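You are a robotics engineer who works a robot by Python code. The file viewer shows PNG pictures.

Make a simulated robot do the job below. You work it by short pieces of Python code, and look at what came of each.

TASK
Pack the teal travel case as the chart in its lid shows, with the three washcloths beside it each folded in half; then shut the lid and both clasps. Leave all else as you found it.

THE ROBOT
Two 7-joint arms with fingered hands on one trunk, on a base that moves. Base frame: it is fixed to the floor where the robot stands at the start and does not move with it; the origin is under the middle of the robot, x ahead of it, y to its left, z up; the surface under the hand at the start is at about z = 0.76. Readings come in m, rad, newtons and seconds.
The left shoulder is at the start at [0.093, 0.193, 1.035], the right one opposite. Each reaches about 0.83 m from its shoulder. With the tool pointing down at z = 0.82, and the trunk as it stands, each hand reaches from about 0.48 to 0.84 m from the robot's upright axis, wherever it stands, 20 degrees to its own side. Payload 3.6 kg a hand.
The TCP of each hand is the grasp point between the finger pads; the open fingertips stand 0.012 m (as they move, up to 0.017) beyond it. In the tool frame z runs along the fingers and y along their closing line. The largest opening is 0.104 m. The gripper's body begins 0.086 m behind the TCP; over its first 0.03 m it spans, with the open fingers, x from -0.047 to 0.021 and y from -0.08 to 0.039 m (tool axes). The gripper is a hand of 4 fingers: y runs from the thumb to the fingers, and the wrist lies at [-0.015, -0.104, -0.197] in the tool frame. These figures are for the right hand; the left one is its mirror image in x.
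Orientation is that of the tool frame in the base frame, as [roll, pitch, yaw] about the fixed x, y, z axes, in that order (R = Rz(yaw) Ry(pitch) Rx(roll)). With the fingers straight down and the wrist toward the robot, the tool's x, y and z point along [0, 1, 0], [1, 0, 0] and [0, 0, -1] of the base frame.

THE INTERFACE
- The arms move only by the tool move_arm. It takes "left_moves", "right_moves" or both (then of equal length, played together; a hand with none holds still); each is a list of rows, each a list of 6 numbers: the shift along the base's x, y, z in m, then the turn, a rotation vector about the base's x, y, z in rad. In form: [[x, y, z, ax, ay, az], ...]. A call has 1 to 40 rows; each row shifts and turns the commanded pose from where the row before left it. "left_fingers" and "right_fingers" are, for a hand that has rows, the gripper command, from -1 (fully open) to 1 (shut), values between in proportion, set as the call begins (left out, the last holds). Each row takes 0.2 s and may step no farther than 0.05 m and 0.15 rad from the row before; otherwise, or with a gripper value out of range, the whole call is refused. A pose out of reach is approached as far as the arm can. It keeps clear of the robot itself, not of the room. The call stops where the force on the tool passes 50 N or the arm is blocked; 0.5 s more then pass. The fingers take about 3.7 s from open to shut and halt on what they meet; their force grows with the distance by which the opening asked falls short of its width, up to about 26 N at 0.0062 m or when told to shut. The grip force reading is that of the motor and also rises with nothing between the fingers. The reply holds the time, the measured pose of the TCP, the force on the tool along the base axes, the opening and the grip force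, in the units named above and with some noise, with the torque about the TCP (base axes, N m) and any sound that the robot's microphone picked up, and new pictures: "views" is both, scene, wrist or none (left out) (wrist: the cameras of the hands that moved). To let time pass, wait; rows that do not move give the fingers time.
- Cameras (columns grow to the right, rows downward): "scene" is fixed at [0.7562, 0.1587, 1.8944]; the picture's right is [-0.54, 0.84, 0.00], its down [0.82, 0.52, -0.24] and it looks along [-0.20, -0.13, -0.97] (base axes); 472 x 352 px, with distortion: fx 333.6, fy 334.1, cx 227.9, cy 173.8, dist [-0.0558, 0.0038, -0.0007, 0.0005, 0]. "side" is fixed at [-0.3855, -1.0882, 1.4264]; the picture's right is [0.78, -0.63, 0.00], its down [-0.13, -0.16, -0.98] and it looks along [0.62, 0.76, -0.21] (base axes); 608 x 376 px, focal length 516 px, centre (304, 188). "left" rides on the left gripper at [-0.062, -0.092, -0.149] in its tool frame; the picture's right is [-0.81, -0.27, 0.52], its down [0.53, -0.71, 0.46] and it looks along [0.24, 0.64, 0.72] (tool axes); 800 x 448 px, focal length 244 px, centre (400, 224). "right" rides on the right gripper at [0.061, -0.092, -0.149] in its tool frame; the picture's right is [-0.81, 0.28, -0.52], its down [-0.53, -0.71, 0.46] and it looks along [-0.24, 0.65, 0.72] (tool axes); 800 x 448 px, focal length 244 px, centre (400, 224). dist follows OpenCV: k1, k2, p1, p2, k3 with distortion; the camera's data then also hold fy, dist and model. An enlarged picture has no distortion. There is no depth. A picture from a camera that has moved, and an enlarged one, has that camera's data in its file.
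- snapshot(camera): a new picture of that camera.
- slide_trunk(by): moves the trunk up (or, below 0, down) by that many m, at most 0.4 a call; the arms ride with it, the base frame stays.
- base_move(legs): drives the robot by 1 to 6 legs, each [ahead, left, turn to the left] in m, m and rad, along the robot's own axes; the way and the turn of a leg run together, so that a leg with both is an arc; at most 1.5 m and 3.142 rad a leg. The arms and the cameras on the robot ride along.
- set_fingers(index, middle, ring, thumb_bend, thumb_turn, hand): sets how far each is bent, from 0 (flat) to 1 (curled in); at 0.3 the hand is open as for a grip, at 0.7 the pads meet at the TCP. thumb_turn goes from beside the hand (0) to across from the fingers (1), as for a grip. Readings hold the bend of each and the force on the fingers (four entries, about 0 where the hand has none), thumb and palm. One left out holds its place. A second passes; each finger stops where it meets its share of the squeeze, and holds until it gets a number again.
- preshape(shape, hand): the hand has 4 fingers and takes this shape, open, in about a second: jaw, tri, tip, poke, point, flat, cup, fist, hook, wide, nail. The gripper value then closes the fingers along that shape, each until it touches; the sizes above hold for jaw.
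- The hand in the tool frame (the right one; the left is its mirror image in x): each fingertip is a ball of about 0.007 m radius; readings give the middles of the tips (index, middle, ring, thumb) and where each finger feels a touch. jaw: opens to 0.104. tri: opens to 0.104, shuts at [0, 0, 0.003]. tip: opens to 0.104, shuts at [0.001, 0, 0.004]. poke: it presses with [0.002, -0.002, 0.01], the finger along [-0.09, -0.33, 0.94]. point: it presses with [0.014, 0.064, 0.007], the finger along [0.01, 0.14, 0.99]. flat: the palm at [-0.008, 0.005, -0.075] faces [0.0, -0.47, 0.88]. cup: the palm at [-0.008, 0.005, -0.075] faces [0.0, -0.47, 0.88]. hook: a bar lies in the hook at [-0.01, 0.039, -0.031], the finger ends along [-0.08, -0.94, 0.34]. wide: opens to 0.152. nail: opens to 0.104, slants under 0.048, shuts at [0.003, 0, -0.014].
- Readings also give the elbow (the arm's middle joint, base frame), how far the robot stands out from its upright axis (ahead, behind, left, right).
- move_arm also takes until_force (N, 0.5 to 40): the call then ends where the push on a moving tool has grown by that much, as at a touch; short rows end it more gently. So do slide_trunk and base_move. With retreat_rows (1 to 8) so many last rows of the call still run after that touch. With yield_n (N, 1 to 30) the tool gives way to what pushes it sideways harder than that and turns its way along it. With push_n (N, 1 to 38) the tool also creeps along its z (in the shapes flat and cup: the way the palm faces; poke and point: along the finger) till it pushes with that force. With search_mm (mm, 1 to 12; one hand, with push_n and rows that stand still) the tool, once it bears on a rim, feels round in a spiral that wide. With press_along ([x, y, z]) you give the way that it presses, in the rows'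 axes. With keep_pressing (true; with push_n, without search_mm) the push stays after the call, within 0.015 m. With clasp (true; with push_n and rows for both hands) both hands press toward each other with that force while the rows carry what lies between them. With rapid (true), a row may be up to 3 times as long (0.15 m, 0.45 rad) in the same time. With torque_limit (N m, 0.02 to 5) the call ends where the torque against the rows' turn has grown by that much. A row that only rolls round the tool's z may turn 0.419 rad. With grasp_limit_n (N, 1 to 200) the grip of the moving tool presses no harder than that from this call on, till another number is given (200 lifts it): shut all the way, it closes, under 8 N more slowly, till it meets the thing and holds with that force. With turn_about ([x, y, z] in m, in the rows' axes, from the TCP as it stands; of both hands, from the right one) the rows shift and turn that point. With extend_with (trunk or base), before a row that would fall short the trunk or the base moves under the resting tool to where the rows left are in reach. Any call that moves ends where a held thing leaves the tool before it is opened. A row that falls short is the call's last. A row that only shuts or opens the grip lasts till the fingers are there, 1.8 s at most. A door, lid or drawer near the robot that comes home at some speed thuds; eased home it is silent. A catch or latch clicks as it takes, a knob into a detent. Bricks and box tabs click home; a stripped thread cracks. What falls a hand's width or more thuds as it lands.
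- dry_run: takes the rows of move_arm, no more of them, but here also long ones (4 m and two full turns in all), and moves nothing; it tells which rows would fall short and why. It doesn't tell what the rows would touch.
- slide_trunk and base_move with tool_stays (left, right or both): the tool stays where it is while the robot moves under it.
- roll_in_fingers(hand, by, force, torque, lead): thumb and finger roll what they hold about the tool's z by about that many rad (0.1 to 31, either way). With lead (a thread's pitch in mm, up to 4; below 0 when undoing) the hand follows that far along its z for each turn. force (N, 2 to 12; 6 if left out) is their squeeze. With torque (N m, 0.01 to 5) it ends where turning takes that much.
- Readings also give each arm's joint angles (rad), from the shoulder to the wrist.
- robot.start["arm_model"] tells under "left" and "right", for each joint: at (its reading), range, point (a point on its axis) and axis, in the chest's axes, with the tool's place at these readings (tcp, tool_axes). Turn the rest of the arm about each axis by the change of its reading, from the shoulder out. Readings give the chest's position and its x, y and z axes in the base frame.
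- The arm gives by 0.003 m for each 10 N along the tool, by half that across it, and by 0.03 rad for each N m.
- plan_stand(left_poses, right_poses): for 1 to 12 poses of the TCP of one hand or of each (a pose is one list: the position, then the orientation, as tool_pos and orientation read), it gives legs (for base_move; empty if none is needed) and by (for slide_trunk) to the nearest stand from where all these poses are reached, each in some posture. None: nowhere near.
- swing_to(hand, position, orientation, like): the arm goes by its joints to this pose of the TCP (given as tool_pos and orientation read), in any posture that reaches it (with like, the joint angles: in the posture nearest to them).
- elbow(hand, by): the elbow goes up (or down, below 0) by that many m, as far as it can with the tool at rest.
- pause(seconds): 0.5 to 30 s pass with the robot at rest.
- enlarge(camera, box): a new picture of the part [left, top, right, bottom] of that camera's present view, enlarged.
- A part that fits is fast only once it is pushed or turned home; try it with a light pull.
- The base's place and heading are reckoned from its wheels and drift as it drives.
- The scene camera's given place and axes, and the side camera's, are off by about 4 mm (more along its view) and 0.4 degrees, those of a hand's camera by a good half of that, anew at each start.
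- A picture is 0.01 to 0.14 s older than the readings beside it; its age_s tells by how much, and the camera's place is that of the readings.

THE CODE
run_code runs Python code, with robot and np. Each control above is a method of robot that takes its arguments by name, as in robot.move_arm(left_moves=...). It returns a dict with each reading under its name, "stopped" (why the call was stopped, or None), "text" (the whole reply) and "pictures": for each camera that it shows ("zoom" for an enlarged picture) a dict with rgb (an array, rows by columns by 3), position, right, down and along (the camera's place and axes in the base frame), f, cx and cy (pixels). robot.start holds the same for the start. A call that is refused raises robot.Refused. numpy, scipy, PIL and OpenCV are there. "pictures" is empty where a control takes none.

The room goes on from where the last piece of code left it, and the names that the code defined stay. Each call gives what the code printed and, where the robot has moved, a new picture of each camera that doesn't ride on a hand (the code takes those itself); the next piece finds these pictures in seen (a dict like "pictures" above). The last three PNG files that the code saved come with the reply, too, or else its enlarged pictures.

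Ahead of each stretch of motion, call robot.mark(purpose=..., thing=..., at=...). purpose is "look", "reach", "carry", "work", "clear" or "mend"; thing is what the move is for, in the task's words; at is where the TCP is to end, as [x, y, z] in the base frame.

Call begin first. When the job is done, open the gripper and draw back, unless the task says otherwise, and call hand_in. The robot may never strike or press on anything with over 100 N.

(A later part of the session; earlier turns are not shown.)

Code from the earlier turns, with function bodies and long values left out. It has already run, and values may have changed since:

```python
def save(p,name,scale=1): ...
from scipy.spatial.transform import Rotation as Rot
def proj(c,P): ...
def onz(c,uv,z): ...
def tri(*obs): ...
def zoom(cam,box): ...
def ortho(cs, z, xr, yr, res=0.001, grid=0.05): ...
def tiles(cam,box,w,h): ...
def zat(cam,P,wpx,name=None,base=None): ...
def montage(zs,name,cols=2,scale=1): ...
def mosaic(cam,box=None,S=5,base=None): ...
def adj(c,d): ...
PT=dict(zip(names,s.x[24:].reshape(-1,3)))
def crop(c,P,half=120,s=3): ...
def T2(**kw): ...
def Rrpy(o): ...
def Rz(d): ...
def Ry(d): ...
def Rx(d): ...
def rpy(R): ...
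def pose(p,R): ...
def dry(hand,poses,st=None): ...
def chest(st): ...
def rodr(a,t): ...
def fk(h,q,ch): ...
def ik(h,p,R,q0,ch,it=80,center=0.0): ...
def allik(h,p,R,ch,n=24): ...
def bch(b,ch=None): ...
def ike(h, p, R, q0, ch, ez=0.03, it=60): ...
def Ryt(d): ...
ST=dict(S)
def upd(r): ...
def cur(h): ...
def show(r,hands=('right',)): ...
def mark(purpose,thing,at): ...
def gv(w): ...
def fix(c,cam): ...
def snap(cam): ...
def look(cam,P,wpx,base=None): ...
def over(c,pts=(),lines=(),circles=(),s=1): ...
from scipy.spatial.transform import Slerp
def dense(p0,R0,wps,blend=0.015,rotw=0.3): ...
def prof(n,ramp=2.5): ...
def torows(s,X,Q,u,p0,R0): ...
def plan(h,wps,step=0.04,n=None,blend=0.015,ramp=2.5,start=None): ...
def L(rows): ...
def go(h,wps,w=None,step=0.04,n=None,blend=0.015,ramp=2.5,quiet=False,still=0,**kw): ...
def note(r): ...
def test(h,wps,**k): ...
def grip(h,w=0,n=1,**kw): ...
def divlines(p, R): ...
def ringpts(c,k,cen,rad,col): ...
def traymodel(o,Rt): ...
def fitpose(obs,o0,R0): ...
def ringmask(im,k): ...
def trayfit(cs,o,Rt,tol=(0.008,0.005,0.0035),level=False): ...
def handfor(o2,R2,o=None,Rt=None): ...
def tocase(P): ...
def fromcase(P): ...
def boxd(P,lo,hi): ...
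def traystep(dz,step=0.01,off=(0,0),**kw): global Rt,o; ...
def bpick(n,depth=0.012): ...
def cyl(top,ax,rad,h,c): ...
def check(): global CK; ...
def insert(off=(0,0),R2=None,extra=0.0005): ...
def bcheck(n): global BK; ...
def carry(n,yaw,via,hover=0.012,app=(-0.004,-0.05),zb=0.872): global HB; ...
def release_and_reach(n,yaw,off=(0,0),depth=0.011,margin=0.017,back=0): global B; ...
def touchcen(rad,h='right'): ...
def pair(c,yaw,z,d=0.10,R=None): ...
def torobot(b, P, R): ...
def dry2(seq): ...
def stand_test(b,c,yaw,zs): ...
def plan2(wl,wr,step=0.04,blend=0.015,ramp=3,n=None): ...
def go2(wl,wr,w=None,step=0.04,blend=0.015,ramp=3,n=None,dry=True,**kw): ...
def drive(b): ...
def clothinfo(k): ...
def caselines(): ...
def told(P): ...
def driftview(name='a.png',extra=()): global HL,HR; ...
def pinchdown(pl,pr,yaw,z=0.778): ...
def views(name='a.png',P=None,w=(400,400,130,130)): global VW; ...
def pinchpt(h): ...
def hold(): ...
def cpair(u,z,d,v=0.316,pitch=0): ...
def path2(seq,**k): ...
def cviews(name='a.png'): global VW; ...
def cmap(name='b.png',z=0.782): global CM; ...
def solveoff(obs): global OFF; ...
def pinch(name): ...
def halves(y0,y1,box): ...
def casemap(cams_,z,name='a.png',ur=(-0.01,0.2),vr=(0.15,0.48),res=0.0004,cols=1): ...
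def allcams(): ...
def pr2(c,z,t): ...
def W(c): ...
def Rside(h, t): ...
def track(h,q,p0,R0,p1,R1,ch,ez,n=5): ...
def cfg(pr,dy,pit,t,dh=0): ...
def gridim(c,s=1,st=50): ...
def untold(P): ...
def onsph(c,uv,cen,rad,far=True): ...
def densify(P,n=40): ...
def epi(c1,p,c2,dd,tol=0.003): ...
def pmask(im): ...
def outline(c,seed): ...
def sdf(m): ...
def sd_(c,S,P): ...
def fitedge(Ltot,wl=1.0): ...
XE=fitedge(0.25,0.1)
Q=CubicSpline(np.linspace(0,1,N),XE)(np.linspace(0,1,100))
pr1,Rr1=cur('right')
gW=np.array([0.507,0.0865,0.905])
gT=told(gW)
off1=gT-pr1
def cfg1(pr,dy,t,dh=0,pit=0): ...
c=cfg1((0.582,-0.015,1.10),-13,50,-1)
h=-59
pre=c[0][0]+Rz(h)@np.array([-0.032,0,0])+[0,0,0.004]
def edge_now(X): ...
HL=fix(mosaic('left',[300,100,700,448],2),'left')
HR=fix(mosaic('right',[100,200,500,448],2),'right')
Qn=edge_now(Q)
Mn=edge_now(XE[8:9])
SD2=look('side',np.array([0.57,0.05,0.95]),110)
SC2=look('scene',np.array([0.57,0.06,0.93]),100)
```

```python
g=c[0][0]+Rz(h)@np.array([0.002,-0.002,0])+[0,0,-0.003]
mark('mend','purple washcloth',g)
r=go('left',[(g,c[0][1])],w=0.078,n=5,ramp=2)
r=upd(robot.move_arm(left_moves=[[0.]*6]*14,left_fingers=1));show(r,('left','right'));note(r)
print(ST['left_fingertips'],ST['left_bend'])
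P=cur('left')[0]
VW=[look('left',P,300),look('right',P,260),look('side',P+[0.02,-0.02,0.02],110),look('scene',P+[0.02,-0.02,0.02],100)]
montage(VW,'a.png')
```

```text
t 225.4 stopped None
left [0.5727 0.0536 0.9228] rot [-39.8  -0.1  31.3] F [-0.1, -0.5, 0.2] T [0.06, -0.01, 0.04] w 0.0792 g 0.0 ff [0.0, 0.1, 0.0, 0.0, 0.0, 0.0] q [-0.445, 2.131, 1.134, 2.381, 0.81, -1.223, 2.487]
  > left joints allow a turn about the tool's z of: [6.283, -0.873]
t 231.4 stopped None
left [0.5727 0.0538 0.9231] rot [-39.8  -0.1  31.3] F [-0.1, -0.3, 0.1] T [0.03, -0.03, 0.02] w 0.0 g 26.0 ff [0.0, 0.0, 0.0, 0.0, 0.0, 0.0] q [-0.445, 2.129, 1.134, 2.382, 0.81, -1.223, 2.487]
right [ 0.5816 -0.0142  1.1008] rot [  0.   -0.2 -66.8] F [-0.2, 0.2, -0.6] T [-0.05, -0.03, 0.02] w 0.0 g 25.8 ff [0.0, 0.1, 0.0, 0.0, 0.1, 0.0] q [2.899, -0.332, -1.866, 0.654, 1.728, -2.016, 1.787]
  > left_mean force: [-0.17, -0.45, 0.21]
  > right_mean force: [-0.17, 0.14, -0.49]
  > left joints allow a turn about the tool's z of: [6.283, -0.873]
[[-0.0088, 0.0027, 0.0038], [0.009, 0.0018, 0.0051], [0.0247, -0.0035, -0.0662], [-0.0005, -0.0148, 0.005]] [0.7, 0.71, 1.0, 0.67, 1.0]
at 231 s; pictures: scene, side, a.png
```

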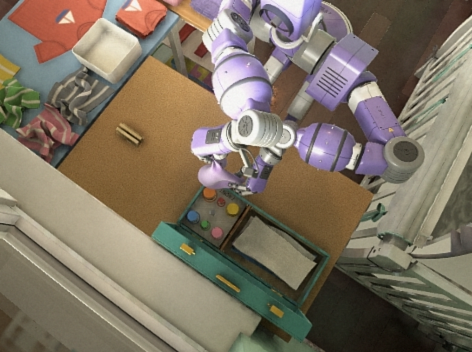

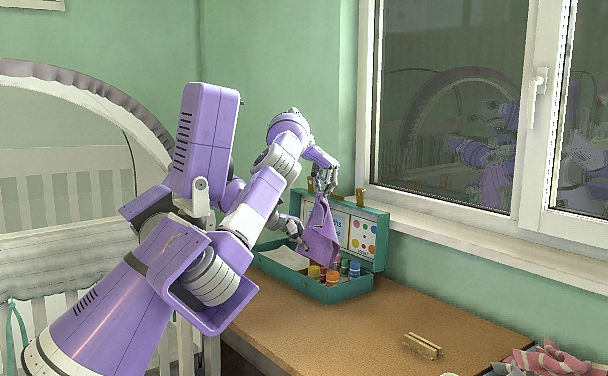

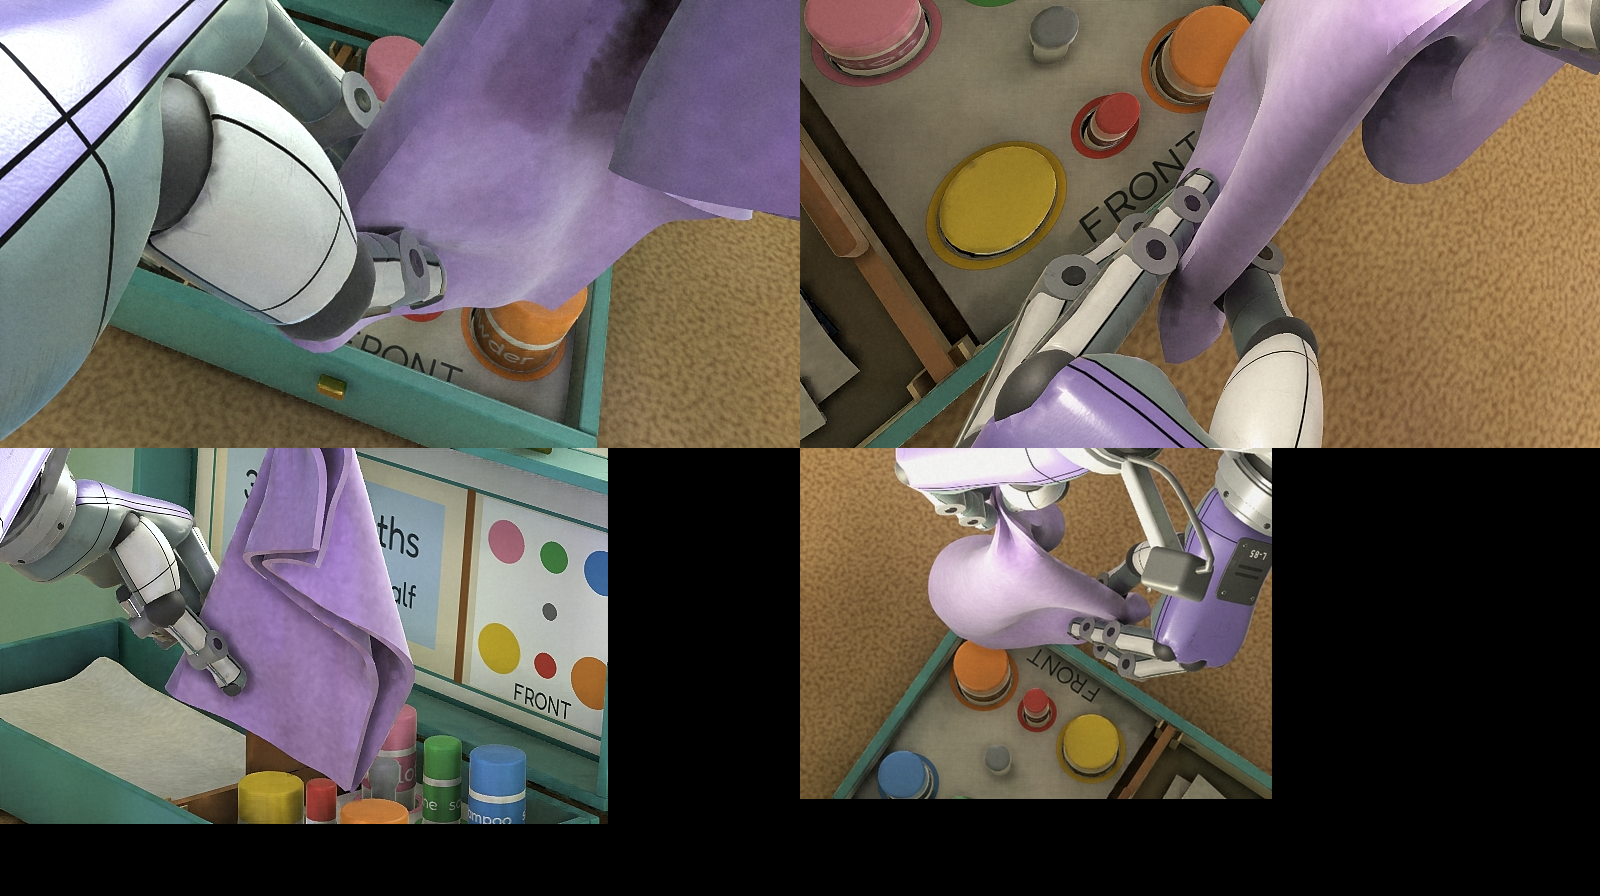

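```python
(pl2,Rl2),(pr2,Rr2)=cur('left'),cur('right')
print('pinch distance',np.linalg.norm(pinchpt('left')-pinchpt('right')))
BP=(0.055,0.02,1.5)
DP=0.097
def ppair(u,z,d=None,v=0.315,dl=(0,0),yawl=0):
    (a,Ra),(b,Rb)=cpair(u,z,DP if d is None else d,v=v)
    return (a+Rz(-1.97)@np.array([dl[0],0,dl[1]]),Rz(yawl)@Ra),(b,Rb)
E=ppair(0.03,0.995,dl=(0,-0.018))
E=[torobot(BP,*E[0]),torobot(BP,*E[1])]
print(E[0][0],E[1][0])
def sweep(A,B,n=8):
    (a0,Ra0),(b0,Rb0)=A;(a1,Ra1),(b1,Rb1)=B
    d0=a0-b0;d1=a1-b1;l0=np.linalg.norm(d0);l1=np.linalg.norm(d1)
    ax=np.cross(d0,d1);ang=np.arctan2(np.linalg.norm(ax),d0@d1);ax/=np.linalg.norm(ax)
    sa=Slerp([0,1],Rot.from_matrix([Ra0,Ra1]));sb=Slerp([0,1],Rot.from_matrix([Rb0,Rb1]));seq=[]
    for t in np.linspace(0,1,n+1)[1:]:
        m=(a0+b0)/2*(1-t)+(a1+b1)/2*t;d=Rot.from_rotvec(ax*ang*t).apply(d0/l0)*(l0+(l1-l0)*t)
        seq.append(((m+d/2,sa(t).as_matrix()),(m-d/2,sb(t).as_matrix())))
    return seq
seq=sweep(((pl2,Rl2),(pr2,Rr2)),E)
for (a,Ra),(b,Rb) in seq:
    ca=a+Ra@[-0.062,-0.092,-0.149];cb=b+Rb@[0.061,-0.092,-0.149];wa=a+Ra@[0.015,-0.104,-0.197];wb=b+Rb@[-0.015,-0.104,-0.197]
    pa=a+Ra@[0,-0.006,0.004];pb=b+Rb@[0,-0.009,0.003]
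    print(np.round(a,3),np.round(b,3),'cams',np.linalg.norm(ca-cb).round(3),'camR-wristL',np.linalg.norm(cb-wa).round(3),'pinch',np.linalg.norm(pa-pb).round(3))
print(dry2(seq))
```

```text
pinch distance 0.1863798819391785
[0.6355 0.2451 0.977 ] [0.597  0.0549 0.995 ]
[0.581 0.082 0.925] [ 0.583 -0.01   1.092] cams 0.198 camR-wristL 0.236 pinch 0.186
[0.589 0.11  0.929] [ 0.585 -0.005  1.082] cams 0.173 camR-wristL 0.208 pinch 0.186
[0.597 0.136 0.934] [0.586 0.001 1.071] cams 0.148 camR-wristL 0.183 pinch 0.186
[0.605 0.161 0.94 ] [0.588 0.009 1.057] cams 0.124 camR-wristL 0.161 pinch 0.187
[0.613 0.185 0.948] [0.59  0.018 1.043] cams 0.102 camR-wristL 0.147 pinch 0.189
[0.621 0.207 0.957] [0.592 0.028 1.028] cams 0.084 camR-wristL 0.14 pinch 0.191
[0.628 0.227 0.967] [0.594 0.041 1.012] cams 0.074 camR-wristL 0.142 pinch 0.193
[0.636 0.245 0.977] [0.597 0.055 0.995] cams 0.073 camR-wristL 0.151 pinch 0.195
every row is in reach
at 231 s; pictures: scene, side
```

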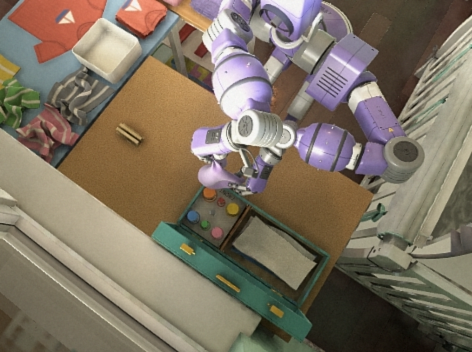

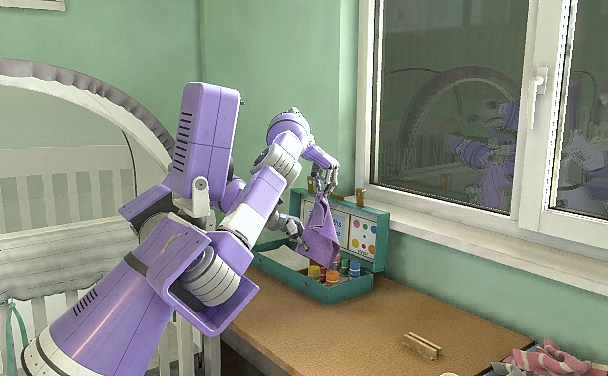

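```python
mark('carry','purple washcloth',(E[0][0]+E[1][0])/2)
r=path2(seq,step=0.016,blend=0.005)
P=(cur('left')[0]+cur('right')[0])/2-[0,0,0.04]
VW=[snap('left'),snap('right'),look('side',P,130),look('scene',P,120)]
montage(VW,'a.png');print(ST['left_fingertips'],ST['right_fingertips'])
```

```text
t 235.2 stopped None
left [0.6353 0.2445 0.9771] rot [ -0.1   0.1 -11.2] F [-0.1, -0.9, -0.1] T [0.01, 0.02, 0.02] w 0.0 g 25.4 ff [0.0, 0.0, 0.0, 0.1, 0.1, 0.0] q [-0.176, 1.974, 1.042, 1.731, 1.587, -1.134, 0.496]
right [0.5973 0.0548 0.9949] rot [  0.1   0.5 -11.8] F [0.0, 0.7, -0.1] T [0.03, -0.03, -0.02] w 0.0 g 26.1 ff [0.1, 0.0, 0.0, 0.0, 0.1, 0.1] q [2.608, -0.066, -1.569, 1.299, 1.337, -1.566, 1.426]
  > left joints allow a turn about the tool's z of: [1.745, -1.92]
  > right joints allow a turn about the tool's z of: [0.698, -1.92]
elbows [0.293, 0.428, 1.125] [0.376, -0.202, 1.158]
[[-0.0078, 0.0034, 0.0042], [0.0095, 0.0012, 0.0054], [0.0247, -0.0035, -0.0662], [-0.0011, -0.014, 0.0038]] [[0.0077, -0.0011, 0.003], [-0.0093, 0.002, 0.0043], [-0.0254, -0.0043, -0.0658], [-0.0022, -0.0168, 0.0036]]
at 236 s; pictures: scene, side, a.png
```

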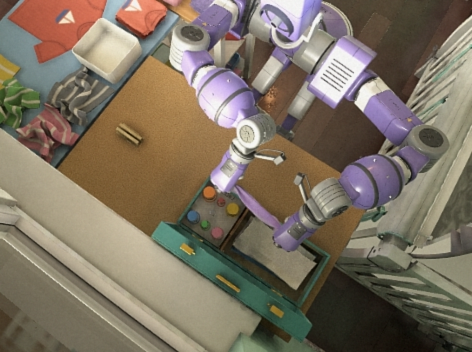

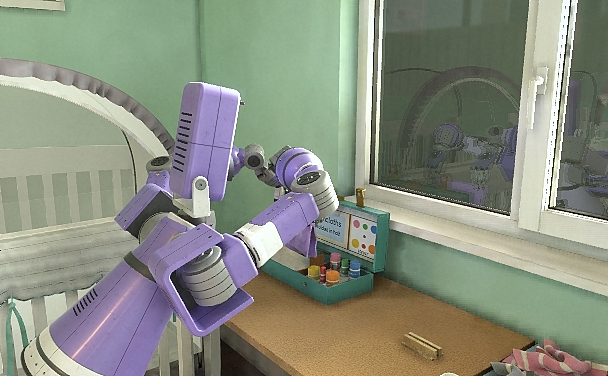

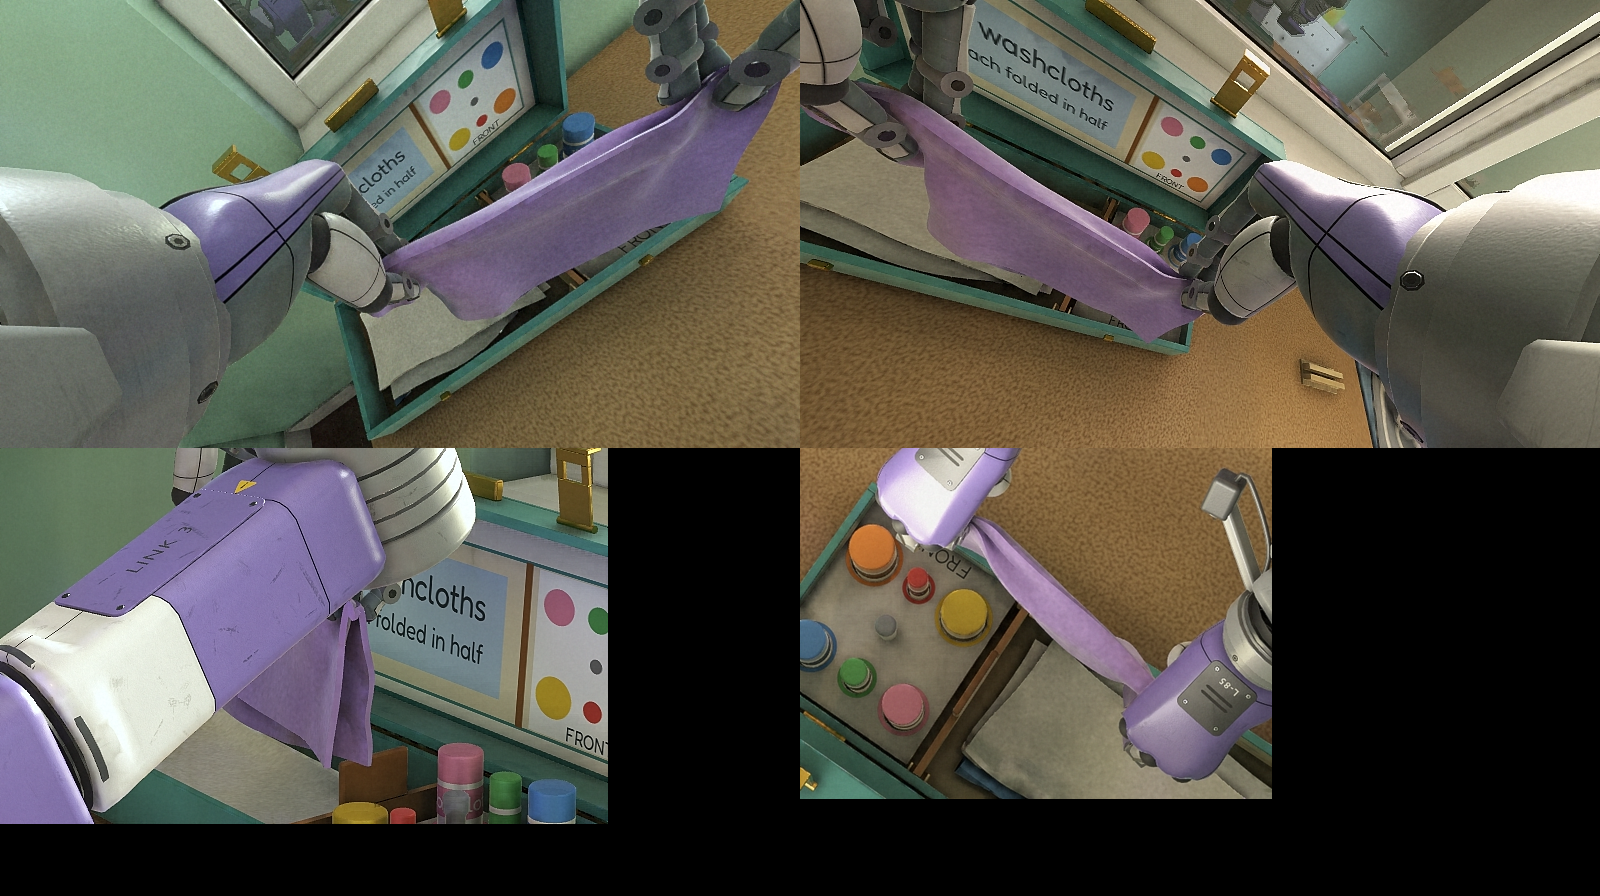

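```python
HL=fix(mosaic('left',[340,30,800,360],2.5),'left');HR=fix(mosaic('right',[0,50,460,380],2.5),'right')
save(gridim(HL),'a.png',1);save(gridim(HR),'b.png',1)
```

```text
at 236 s; pictures: a.png, b.png
```

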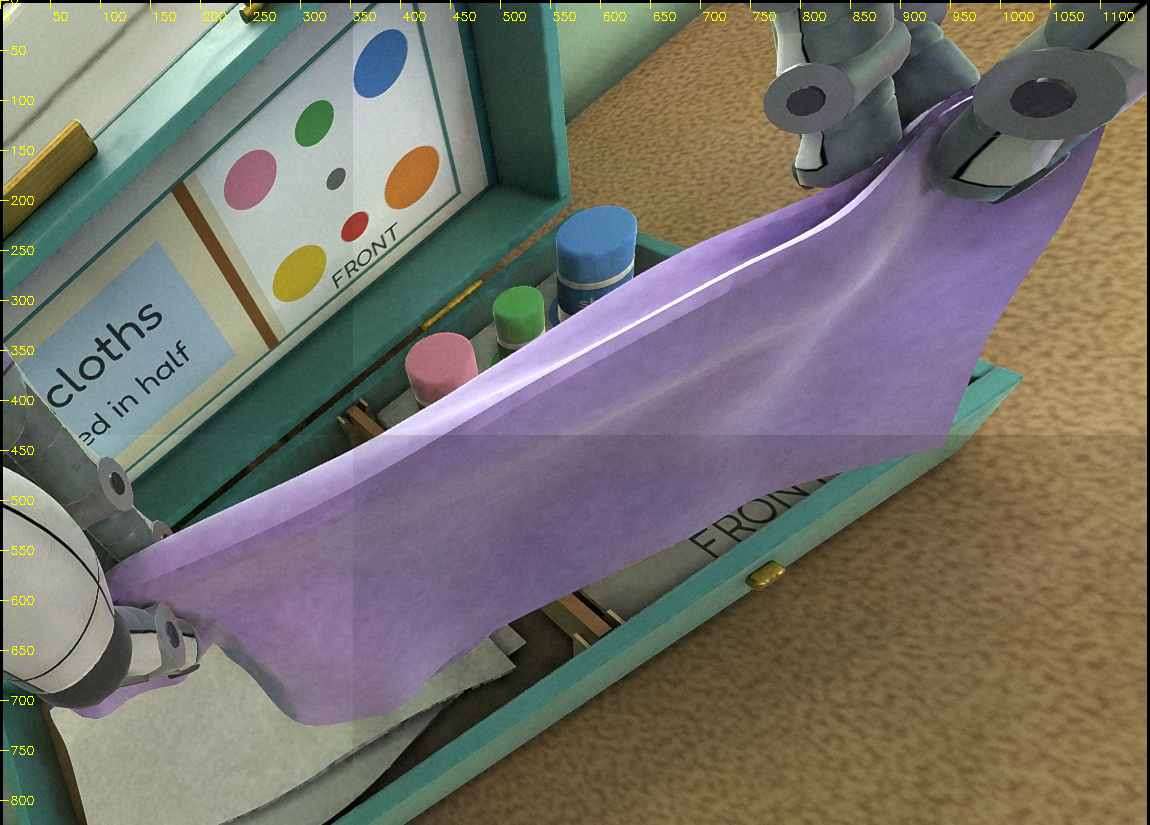

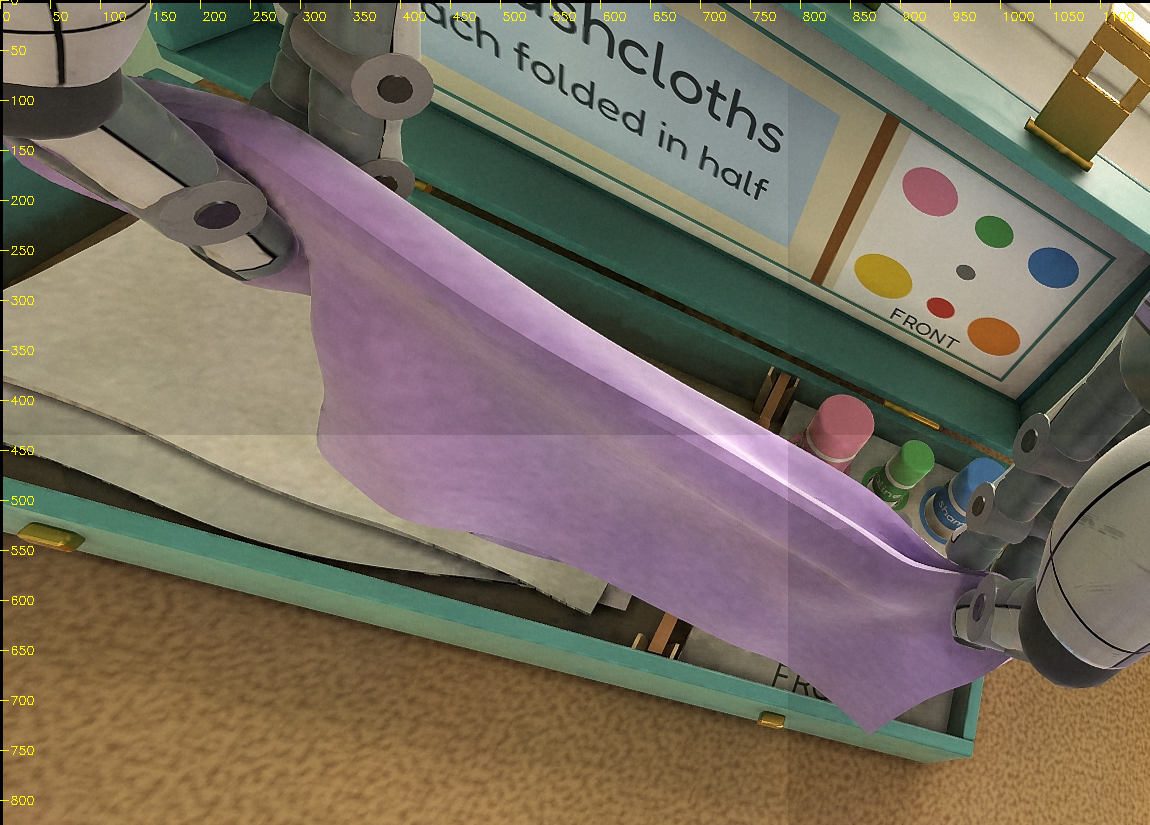

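```python
E2=ppair(0.03,0.995,dl=(0,-0.018))
mark('carry','purple washcloth',(E2[0][0]+E2[1][0])/2)
r=drive(BP)
P=(cur('left')[0]+cur('right')[0])/2-[0,0,0.04]
VW=[snap('left'),snap('right'),look('side',P,110),look('scene',P,120)]
montage(VW,'a.png');print(ST['left_fingertips'],ST['right_fingertips'],ST['left_elbow'],ST['right_elbow'])
driftview('b.png')
```

```text
t 237.6 stopped None
left [0.6163 0.3708 0.9768] rot [-0.2  0.1 -1.7] F [0.1, -0.8, -0.1] T [0.03, 0.03, 0.0] w 0.0 g 26.1 ff [0.1, 0.1, 0.0, 0.1, 0.1, 0.0] q [-0.176, 1.974, 1.042, 1.731, 1.587, -1.133, 0.496]
right [0.6097 0.1773 0.9948] rot [ 0.1  0.5 -2.4] F [0.1, 0.6, -0.2] T [0.02, 0.0, -0.02] w 0.0 g 25.8 ff [0.0, 0.0, 0.0, 0.0, 0.1, 0.0] q [2.608, -0.066, -1.569, 1.299, 1.337, -1.566, 1.428]
base [0.05, 0.0179, 0.028]
[[-0.0078, 0.0034, 0.0042], [0.0095, 0.0012, 0.0054], [0.0247, -0.0035, -0.0662], [-0.0011, -0.014, 0.0038]] [[0.0077, -0.0011, 0.003], [-0.0093, 0.002, 0.0043], [-0.0254, -0.0043, -0.0658], [-0.0008, -0.0169, 0.0033]] [0.248, 0.496, 1.125] [0.434, -0.112, 1.158]
at 239 s; pictures: scene, side, a.png, b.png
```

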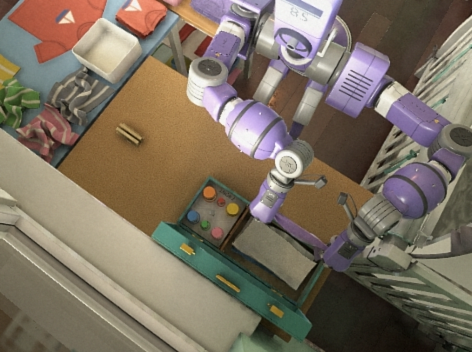

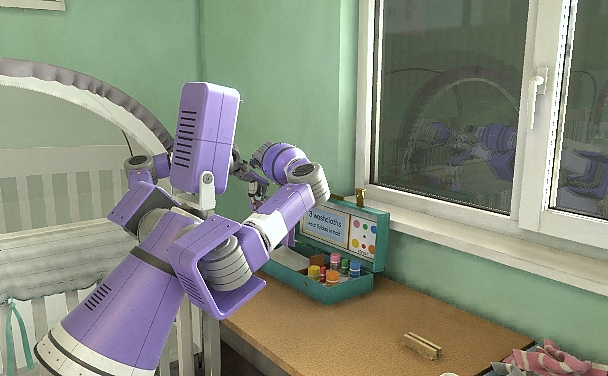

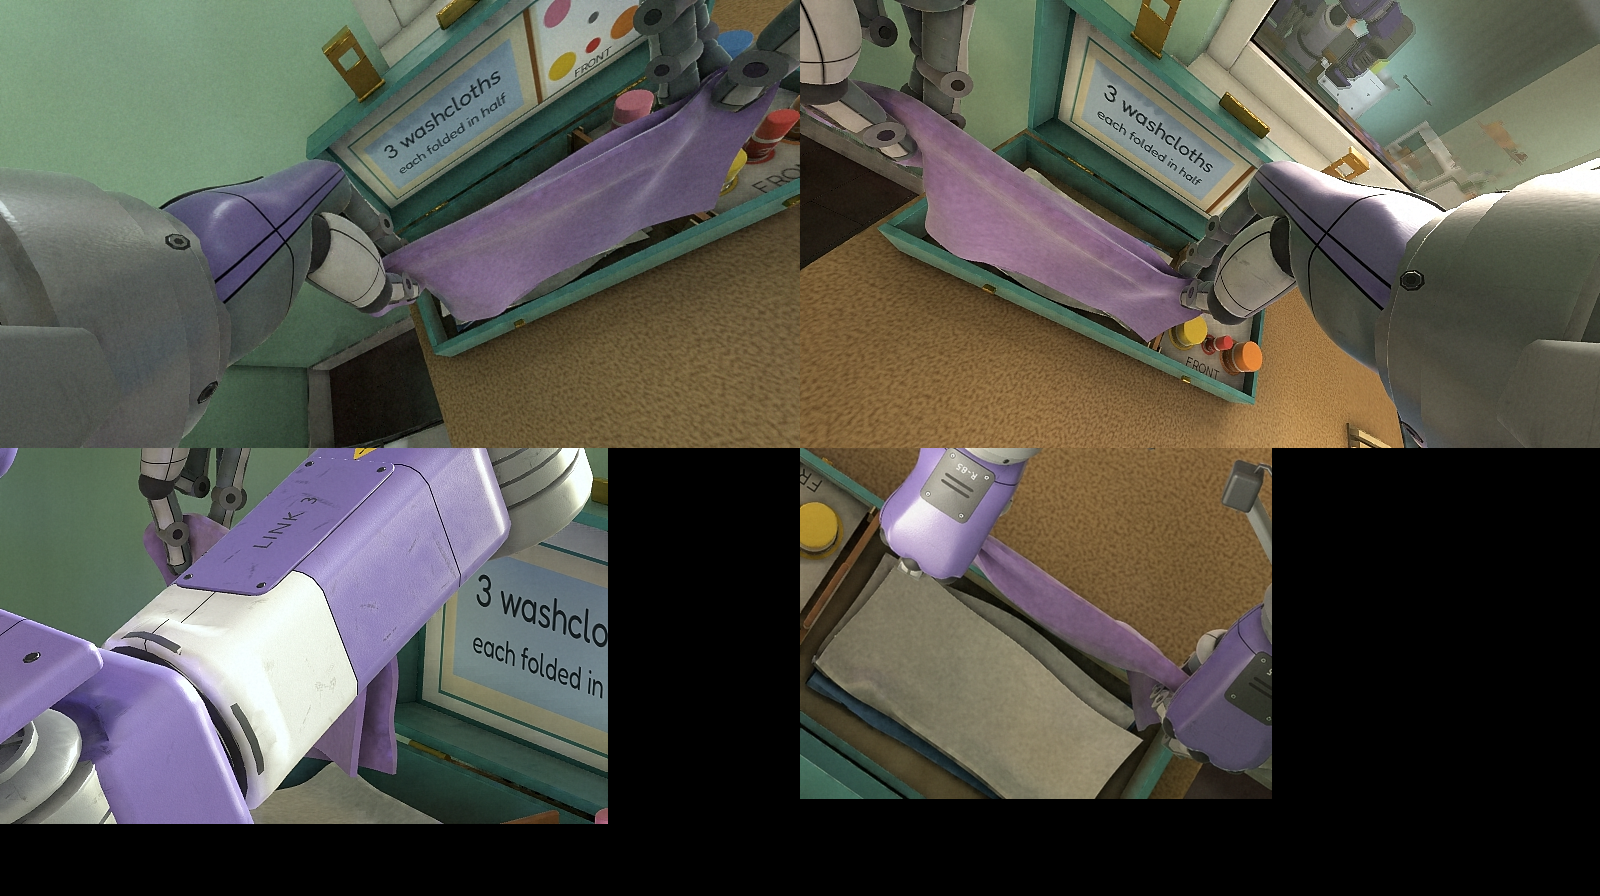

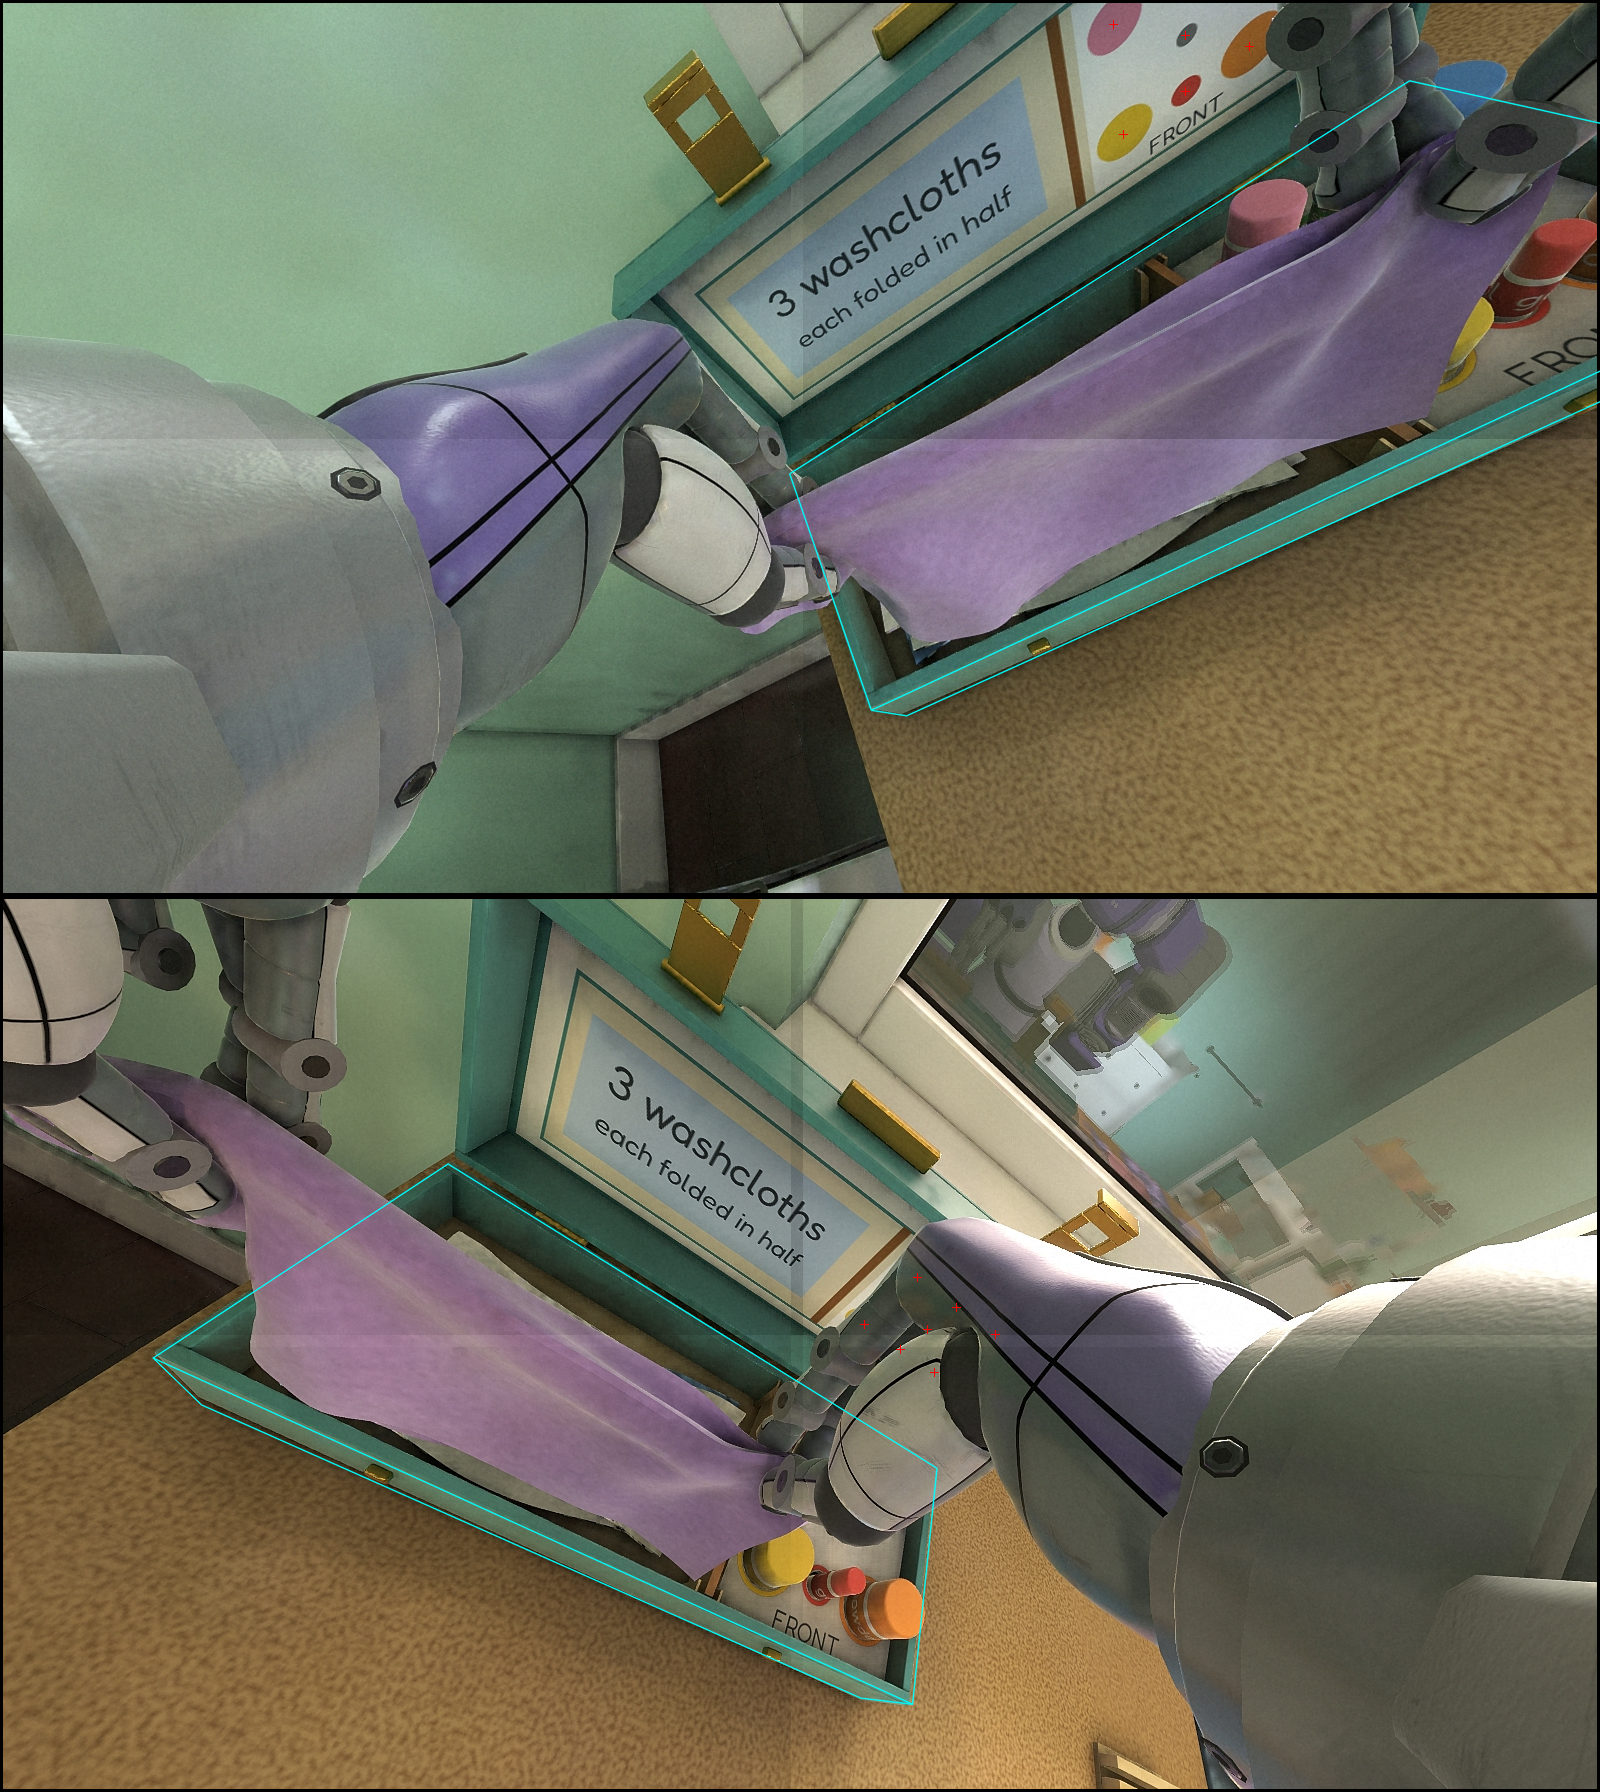

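```python
sc=snap('scene');u,v=proj(sc,fromcase([0.06,0.38,0.9]))[0]
SC=fix(mosaic('scene',[u-38,v-32,u+38,v+32],6),'scene')
pts=[untold(pinchpt('left'))+[0,0,-dz] for dz in (0,0.04,0.08)]
SCo=dict(SC);SCo['rgb']=over(SC,pts=pts)
save(gridim(SCo,2),'a.png',1)
u,v=proj(sc,fromcase([0.094,0.316,0.8]))[0]
SCf=fix(mosaic('scene',[u-65,v-55,u+65,v+55],6),'scene')
casemap([SCf],0.798,'b.png')
print(tocase(untold(pinchpt('left'))),tocase(untold(pinchpt('right'))))
```

```text
[[0.0247 0.4113 0.9725]] [[0.0224 0.2171 0.9914]]
at 239 s; pictures: a.png, b.png
```

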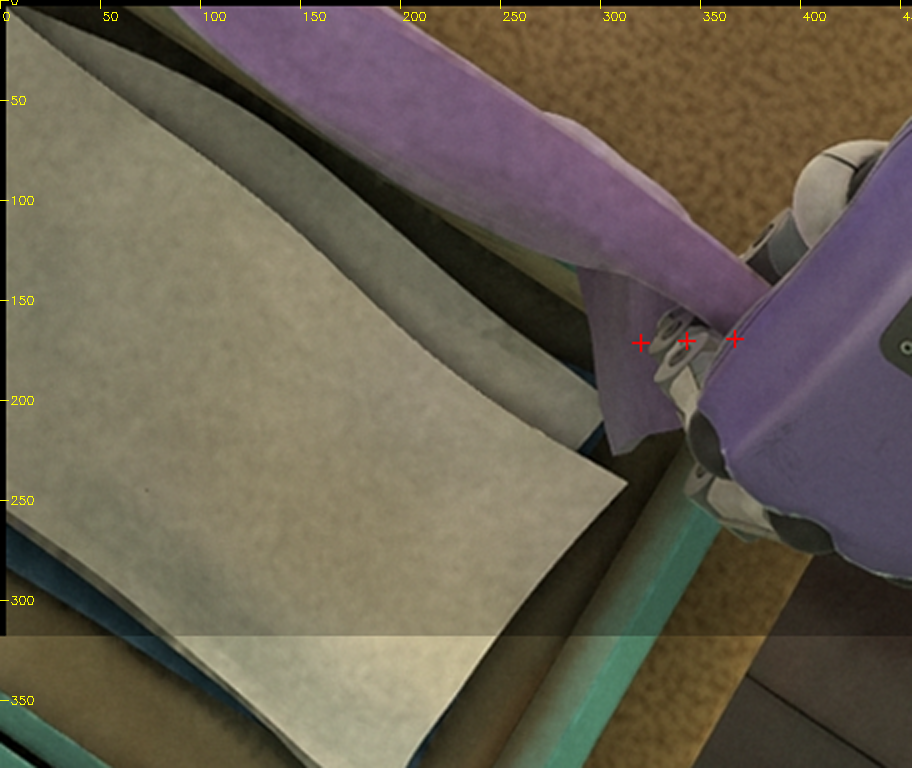

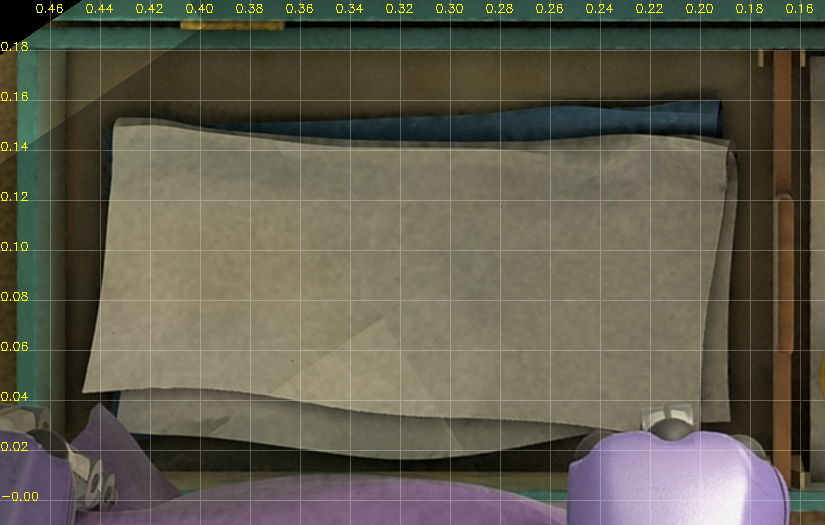

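```python
P,e=tri((HL,(1428,418)),(HR,(697,684)));print('thumb-side right corner',tocase(untold(P)),e)
dR=densify([(250,410),(252,460),(280,492),(320,515),(380,522),(440,550),(520,590),(600,622),(640,638),(697,684)])
for p in [(930,642),(990,632),(1050,590),(1150,540),(1250,480),(1330,442)]:
    es=[tri((HL,p),(HR,q)) for q in dR];i=int(np.argmin([x[1].sum() for x in es]));print(p,tocase(untold(es[i][0])),es[i][1])
for z in (0.88,0.89,0.90): print('left corner if z',z,tocase(onz(SC,(308,227),z)))
def lp(u,z,pit,dl,d=0.097,v=0.314):
    (a,Ra),(b,Rb)=cpair(u,z,d,v=v,pitch=-pit)
    return (a+Rz(-1.97)@np.array([dl[0],0,dl[1]]),Ra),(b,Rb)
print(lp(0.16,0.92,15,(0,0))[0][1][:,2])
S1=[lp(0.09,0.975,7,(0,-0.018)),lp(0.15,0.945,14,(0,-0.018)),lp(0.16,0.922,15,(0,-0.018))]
S2=[lp(0.142,0.90,15,(0.002,-0.017)),lp(0.11,0.868,12,(0.008,-0.012)),lp(0.08,0.84,7,(0.014,-0.005)),lp(0.052,0.818,2,(0.018,0))]
print(dry2(S1+S2))
```

```text
thumb-side right corner [[-0.0029  0.2017  0.8869]] [0.0009 0.0009]
(930, 642) [[-0.0016  0.4001  0.9   ]] [0. 0.]
(990, 632) [[-0.8347 -0.0159  4.3591]] [0.0002 0.0002]
(1050, 590) [[-0.0241  0.3465  0.9784]] [0. 0.]
(1150, 540) [[0.1116 0.2128 0.4596]] [0. 0.]
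(1250, 480) [[0.0224 0.2315 0.8202]] [0. 0.]
(1330, 442) [[0.0043 0.2262 0.8834]] [0. 0.]
left corner if z 0.88 [[0.0494 0.4224 0.88  ]]
left corner if z 0.89 [[0.0507 0.4202 0.89  ]]
left corner if z 0.9 [[0.052  0.4179 0.9   ]]
[ 0.2587 -0.0089 -0.9659]
every row is in reach
at 239 s; pictures: scene, side
```

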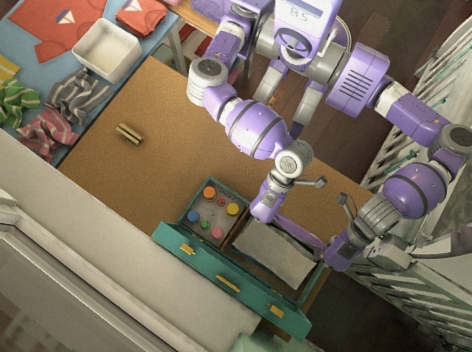

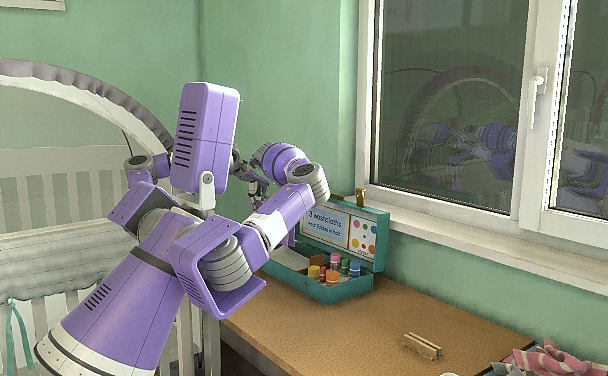

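```python
S1=[lp(0.085,0.975,7,(0,-0.018)),lp(0.142,0.946,13,(0,-0.018)),lp(0.152,0.922,15,(0,-0.018))]
S2=[lp(0.127,0.902,15,(0.003,-0.017)),lp(0.096,0.874,14,(0.009,-0.013)),lp(0.07,0.845,11,(0.014,-0.007)),lp(0.051,0.819,8,(0.018,0))]
mark('carry','purple washcloth',(S2[-1][0][0]+S2[-1][1][0])/2)
r=path2(S1,step=0.018,blend=0.02)
cviews()
```

```text
t 241.4 stopped None
left [0.7379 0.3659 0.9043] rot [ -0.  -14.9  -2. ] F [0.4, -0.7, -0.1] T [0.02, 0.06, -0.01] w 0.0 g 26.4 ff [0.0, 0.0, 0.0, 0.0, 0.0, 0.0] q [-0.468, 2.152, 0.984, 1.501, 1.333, -0.597, 0.651]
right [0.7307 0.1722 0.9225] rot [  0.  -15.1  -1.9] F [0.1, 0.7, 0.0] T [0.02, 0.04, -0.02] w 0.0 g 25.7 ff [0.1, 0.1, 0.0, 0.1, 0.0, 0.0] q [2.358, -0.105, -1.63, 1.096, 0.857, -1.328, 1.374]
  > left joints allow a turn about the tool's z of: [0.0, -1.571]
  > right joints allow a turn about the tool's z of: [0.349, -1.571]
elbows [0.312, 0.468, 1.106] [0.454, -0.099, 1.08]
at 242 s; pictures: scene, side, a.png
```

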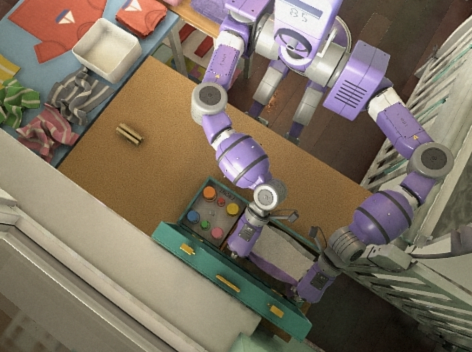

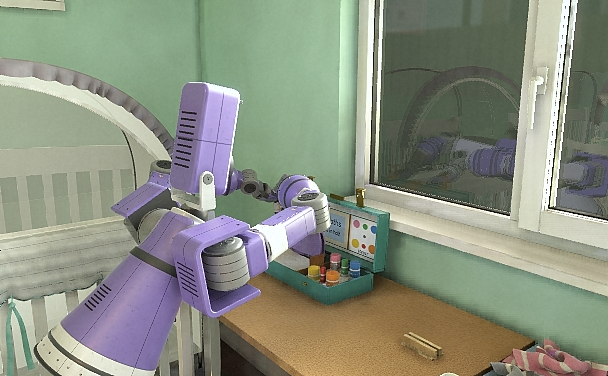

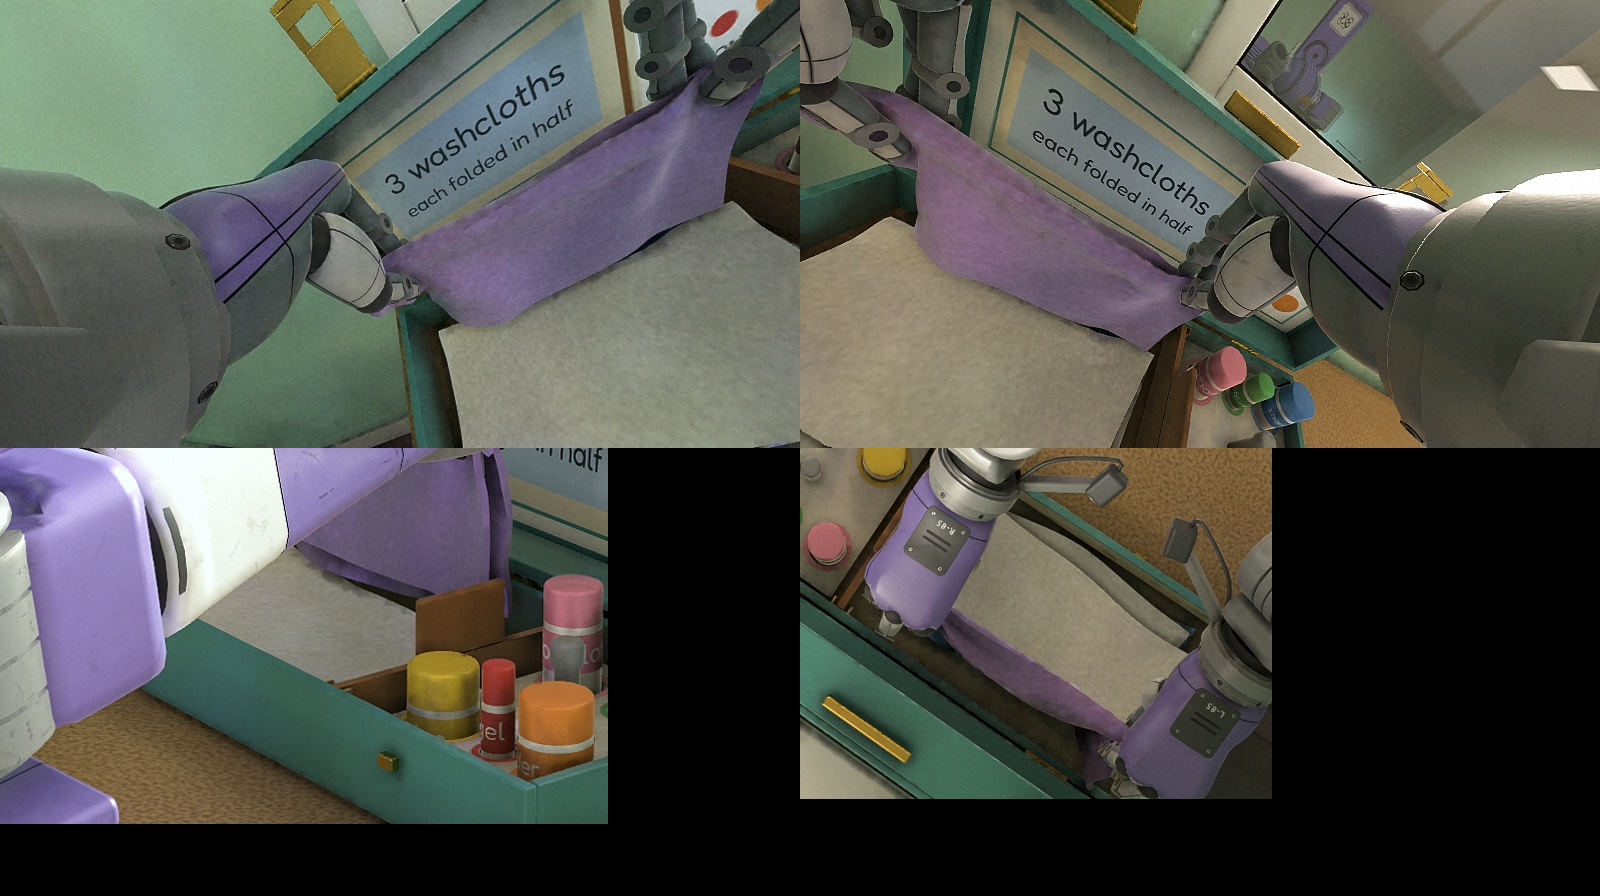

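```python
HL=fix(mosaic('left',[400,100,800,360],2.5),'left');HR=fix(mosaic('right',[50,150,450,400],2.5),'right')
SD=look('side',fromcase([0.15,0.27,0.83]),60)
montage([gridim(HL),gridim(HR)],'a.png',cols=1);save(gridim(SD,1.5),'b.png',1)
P,e=tri((VW[0],(725,205)),(VW[1],(348,348)));print(tocase(untold(P)),e)
```

```text
[[0.1369 0.2025 0.819 ]] [0.0022 0.0022]
at 242 s; pictures: a.png, b.png
```

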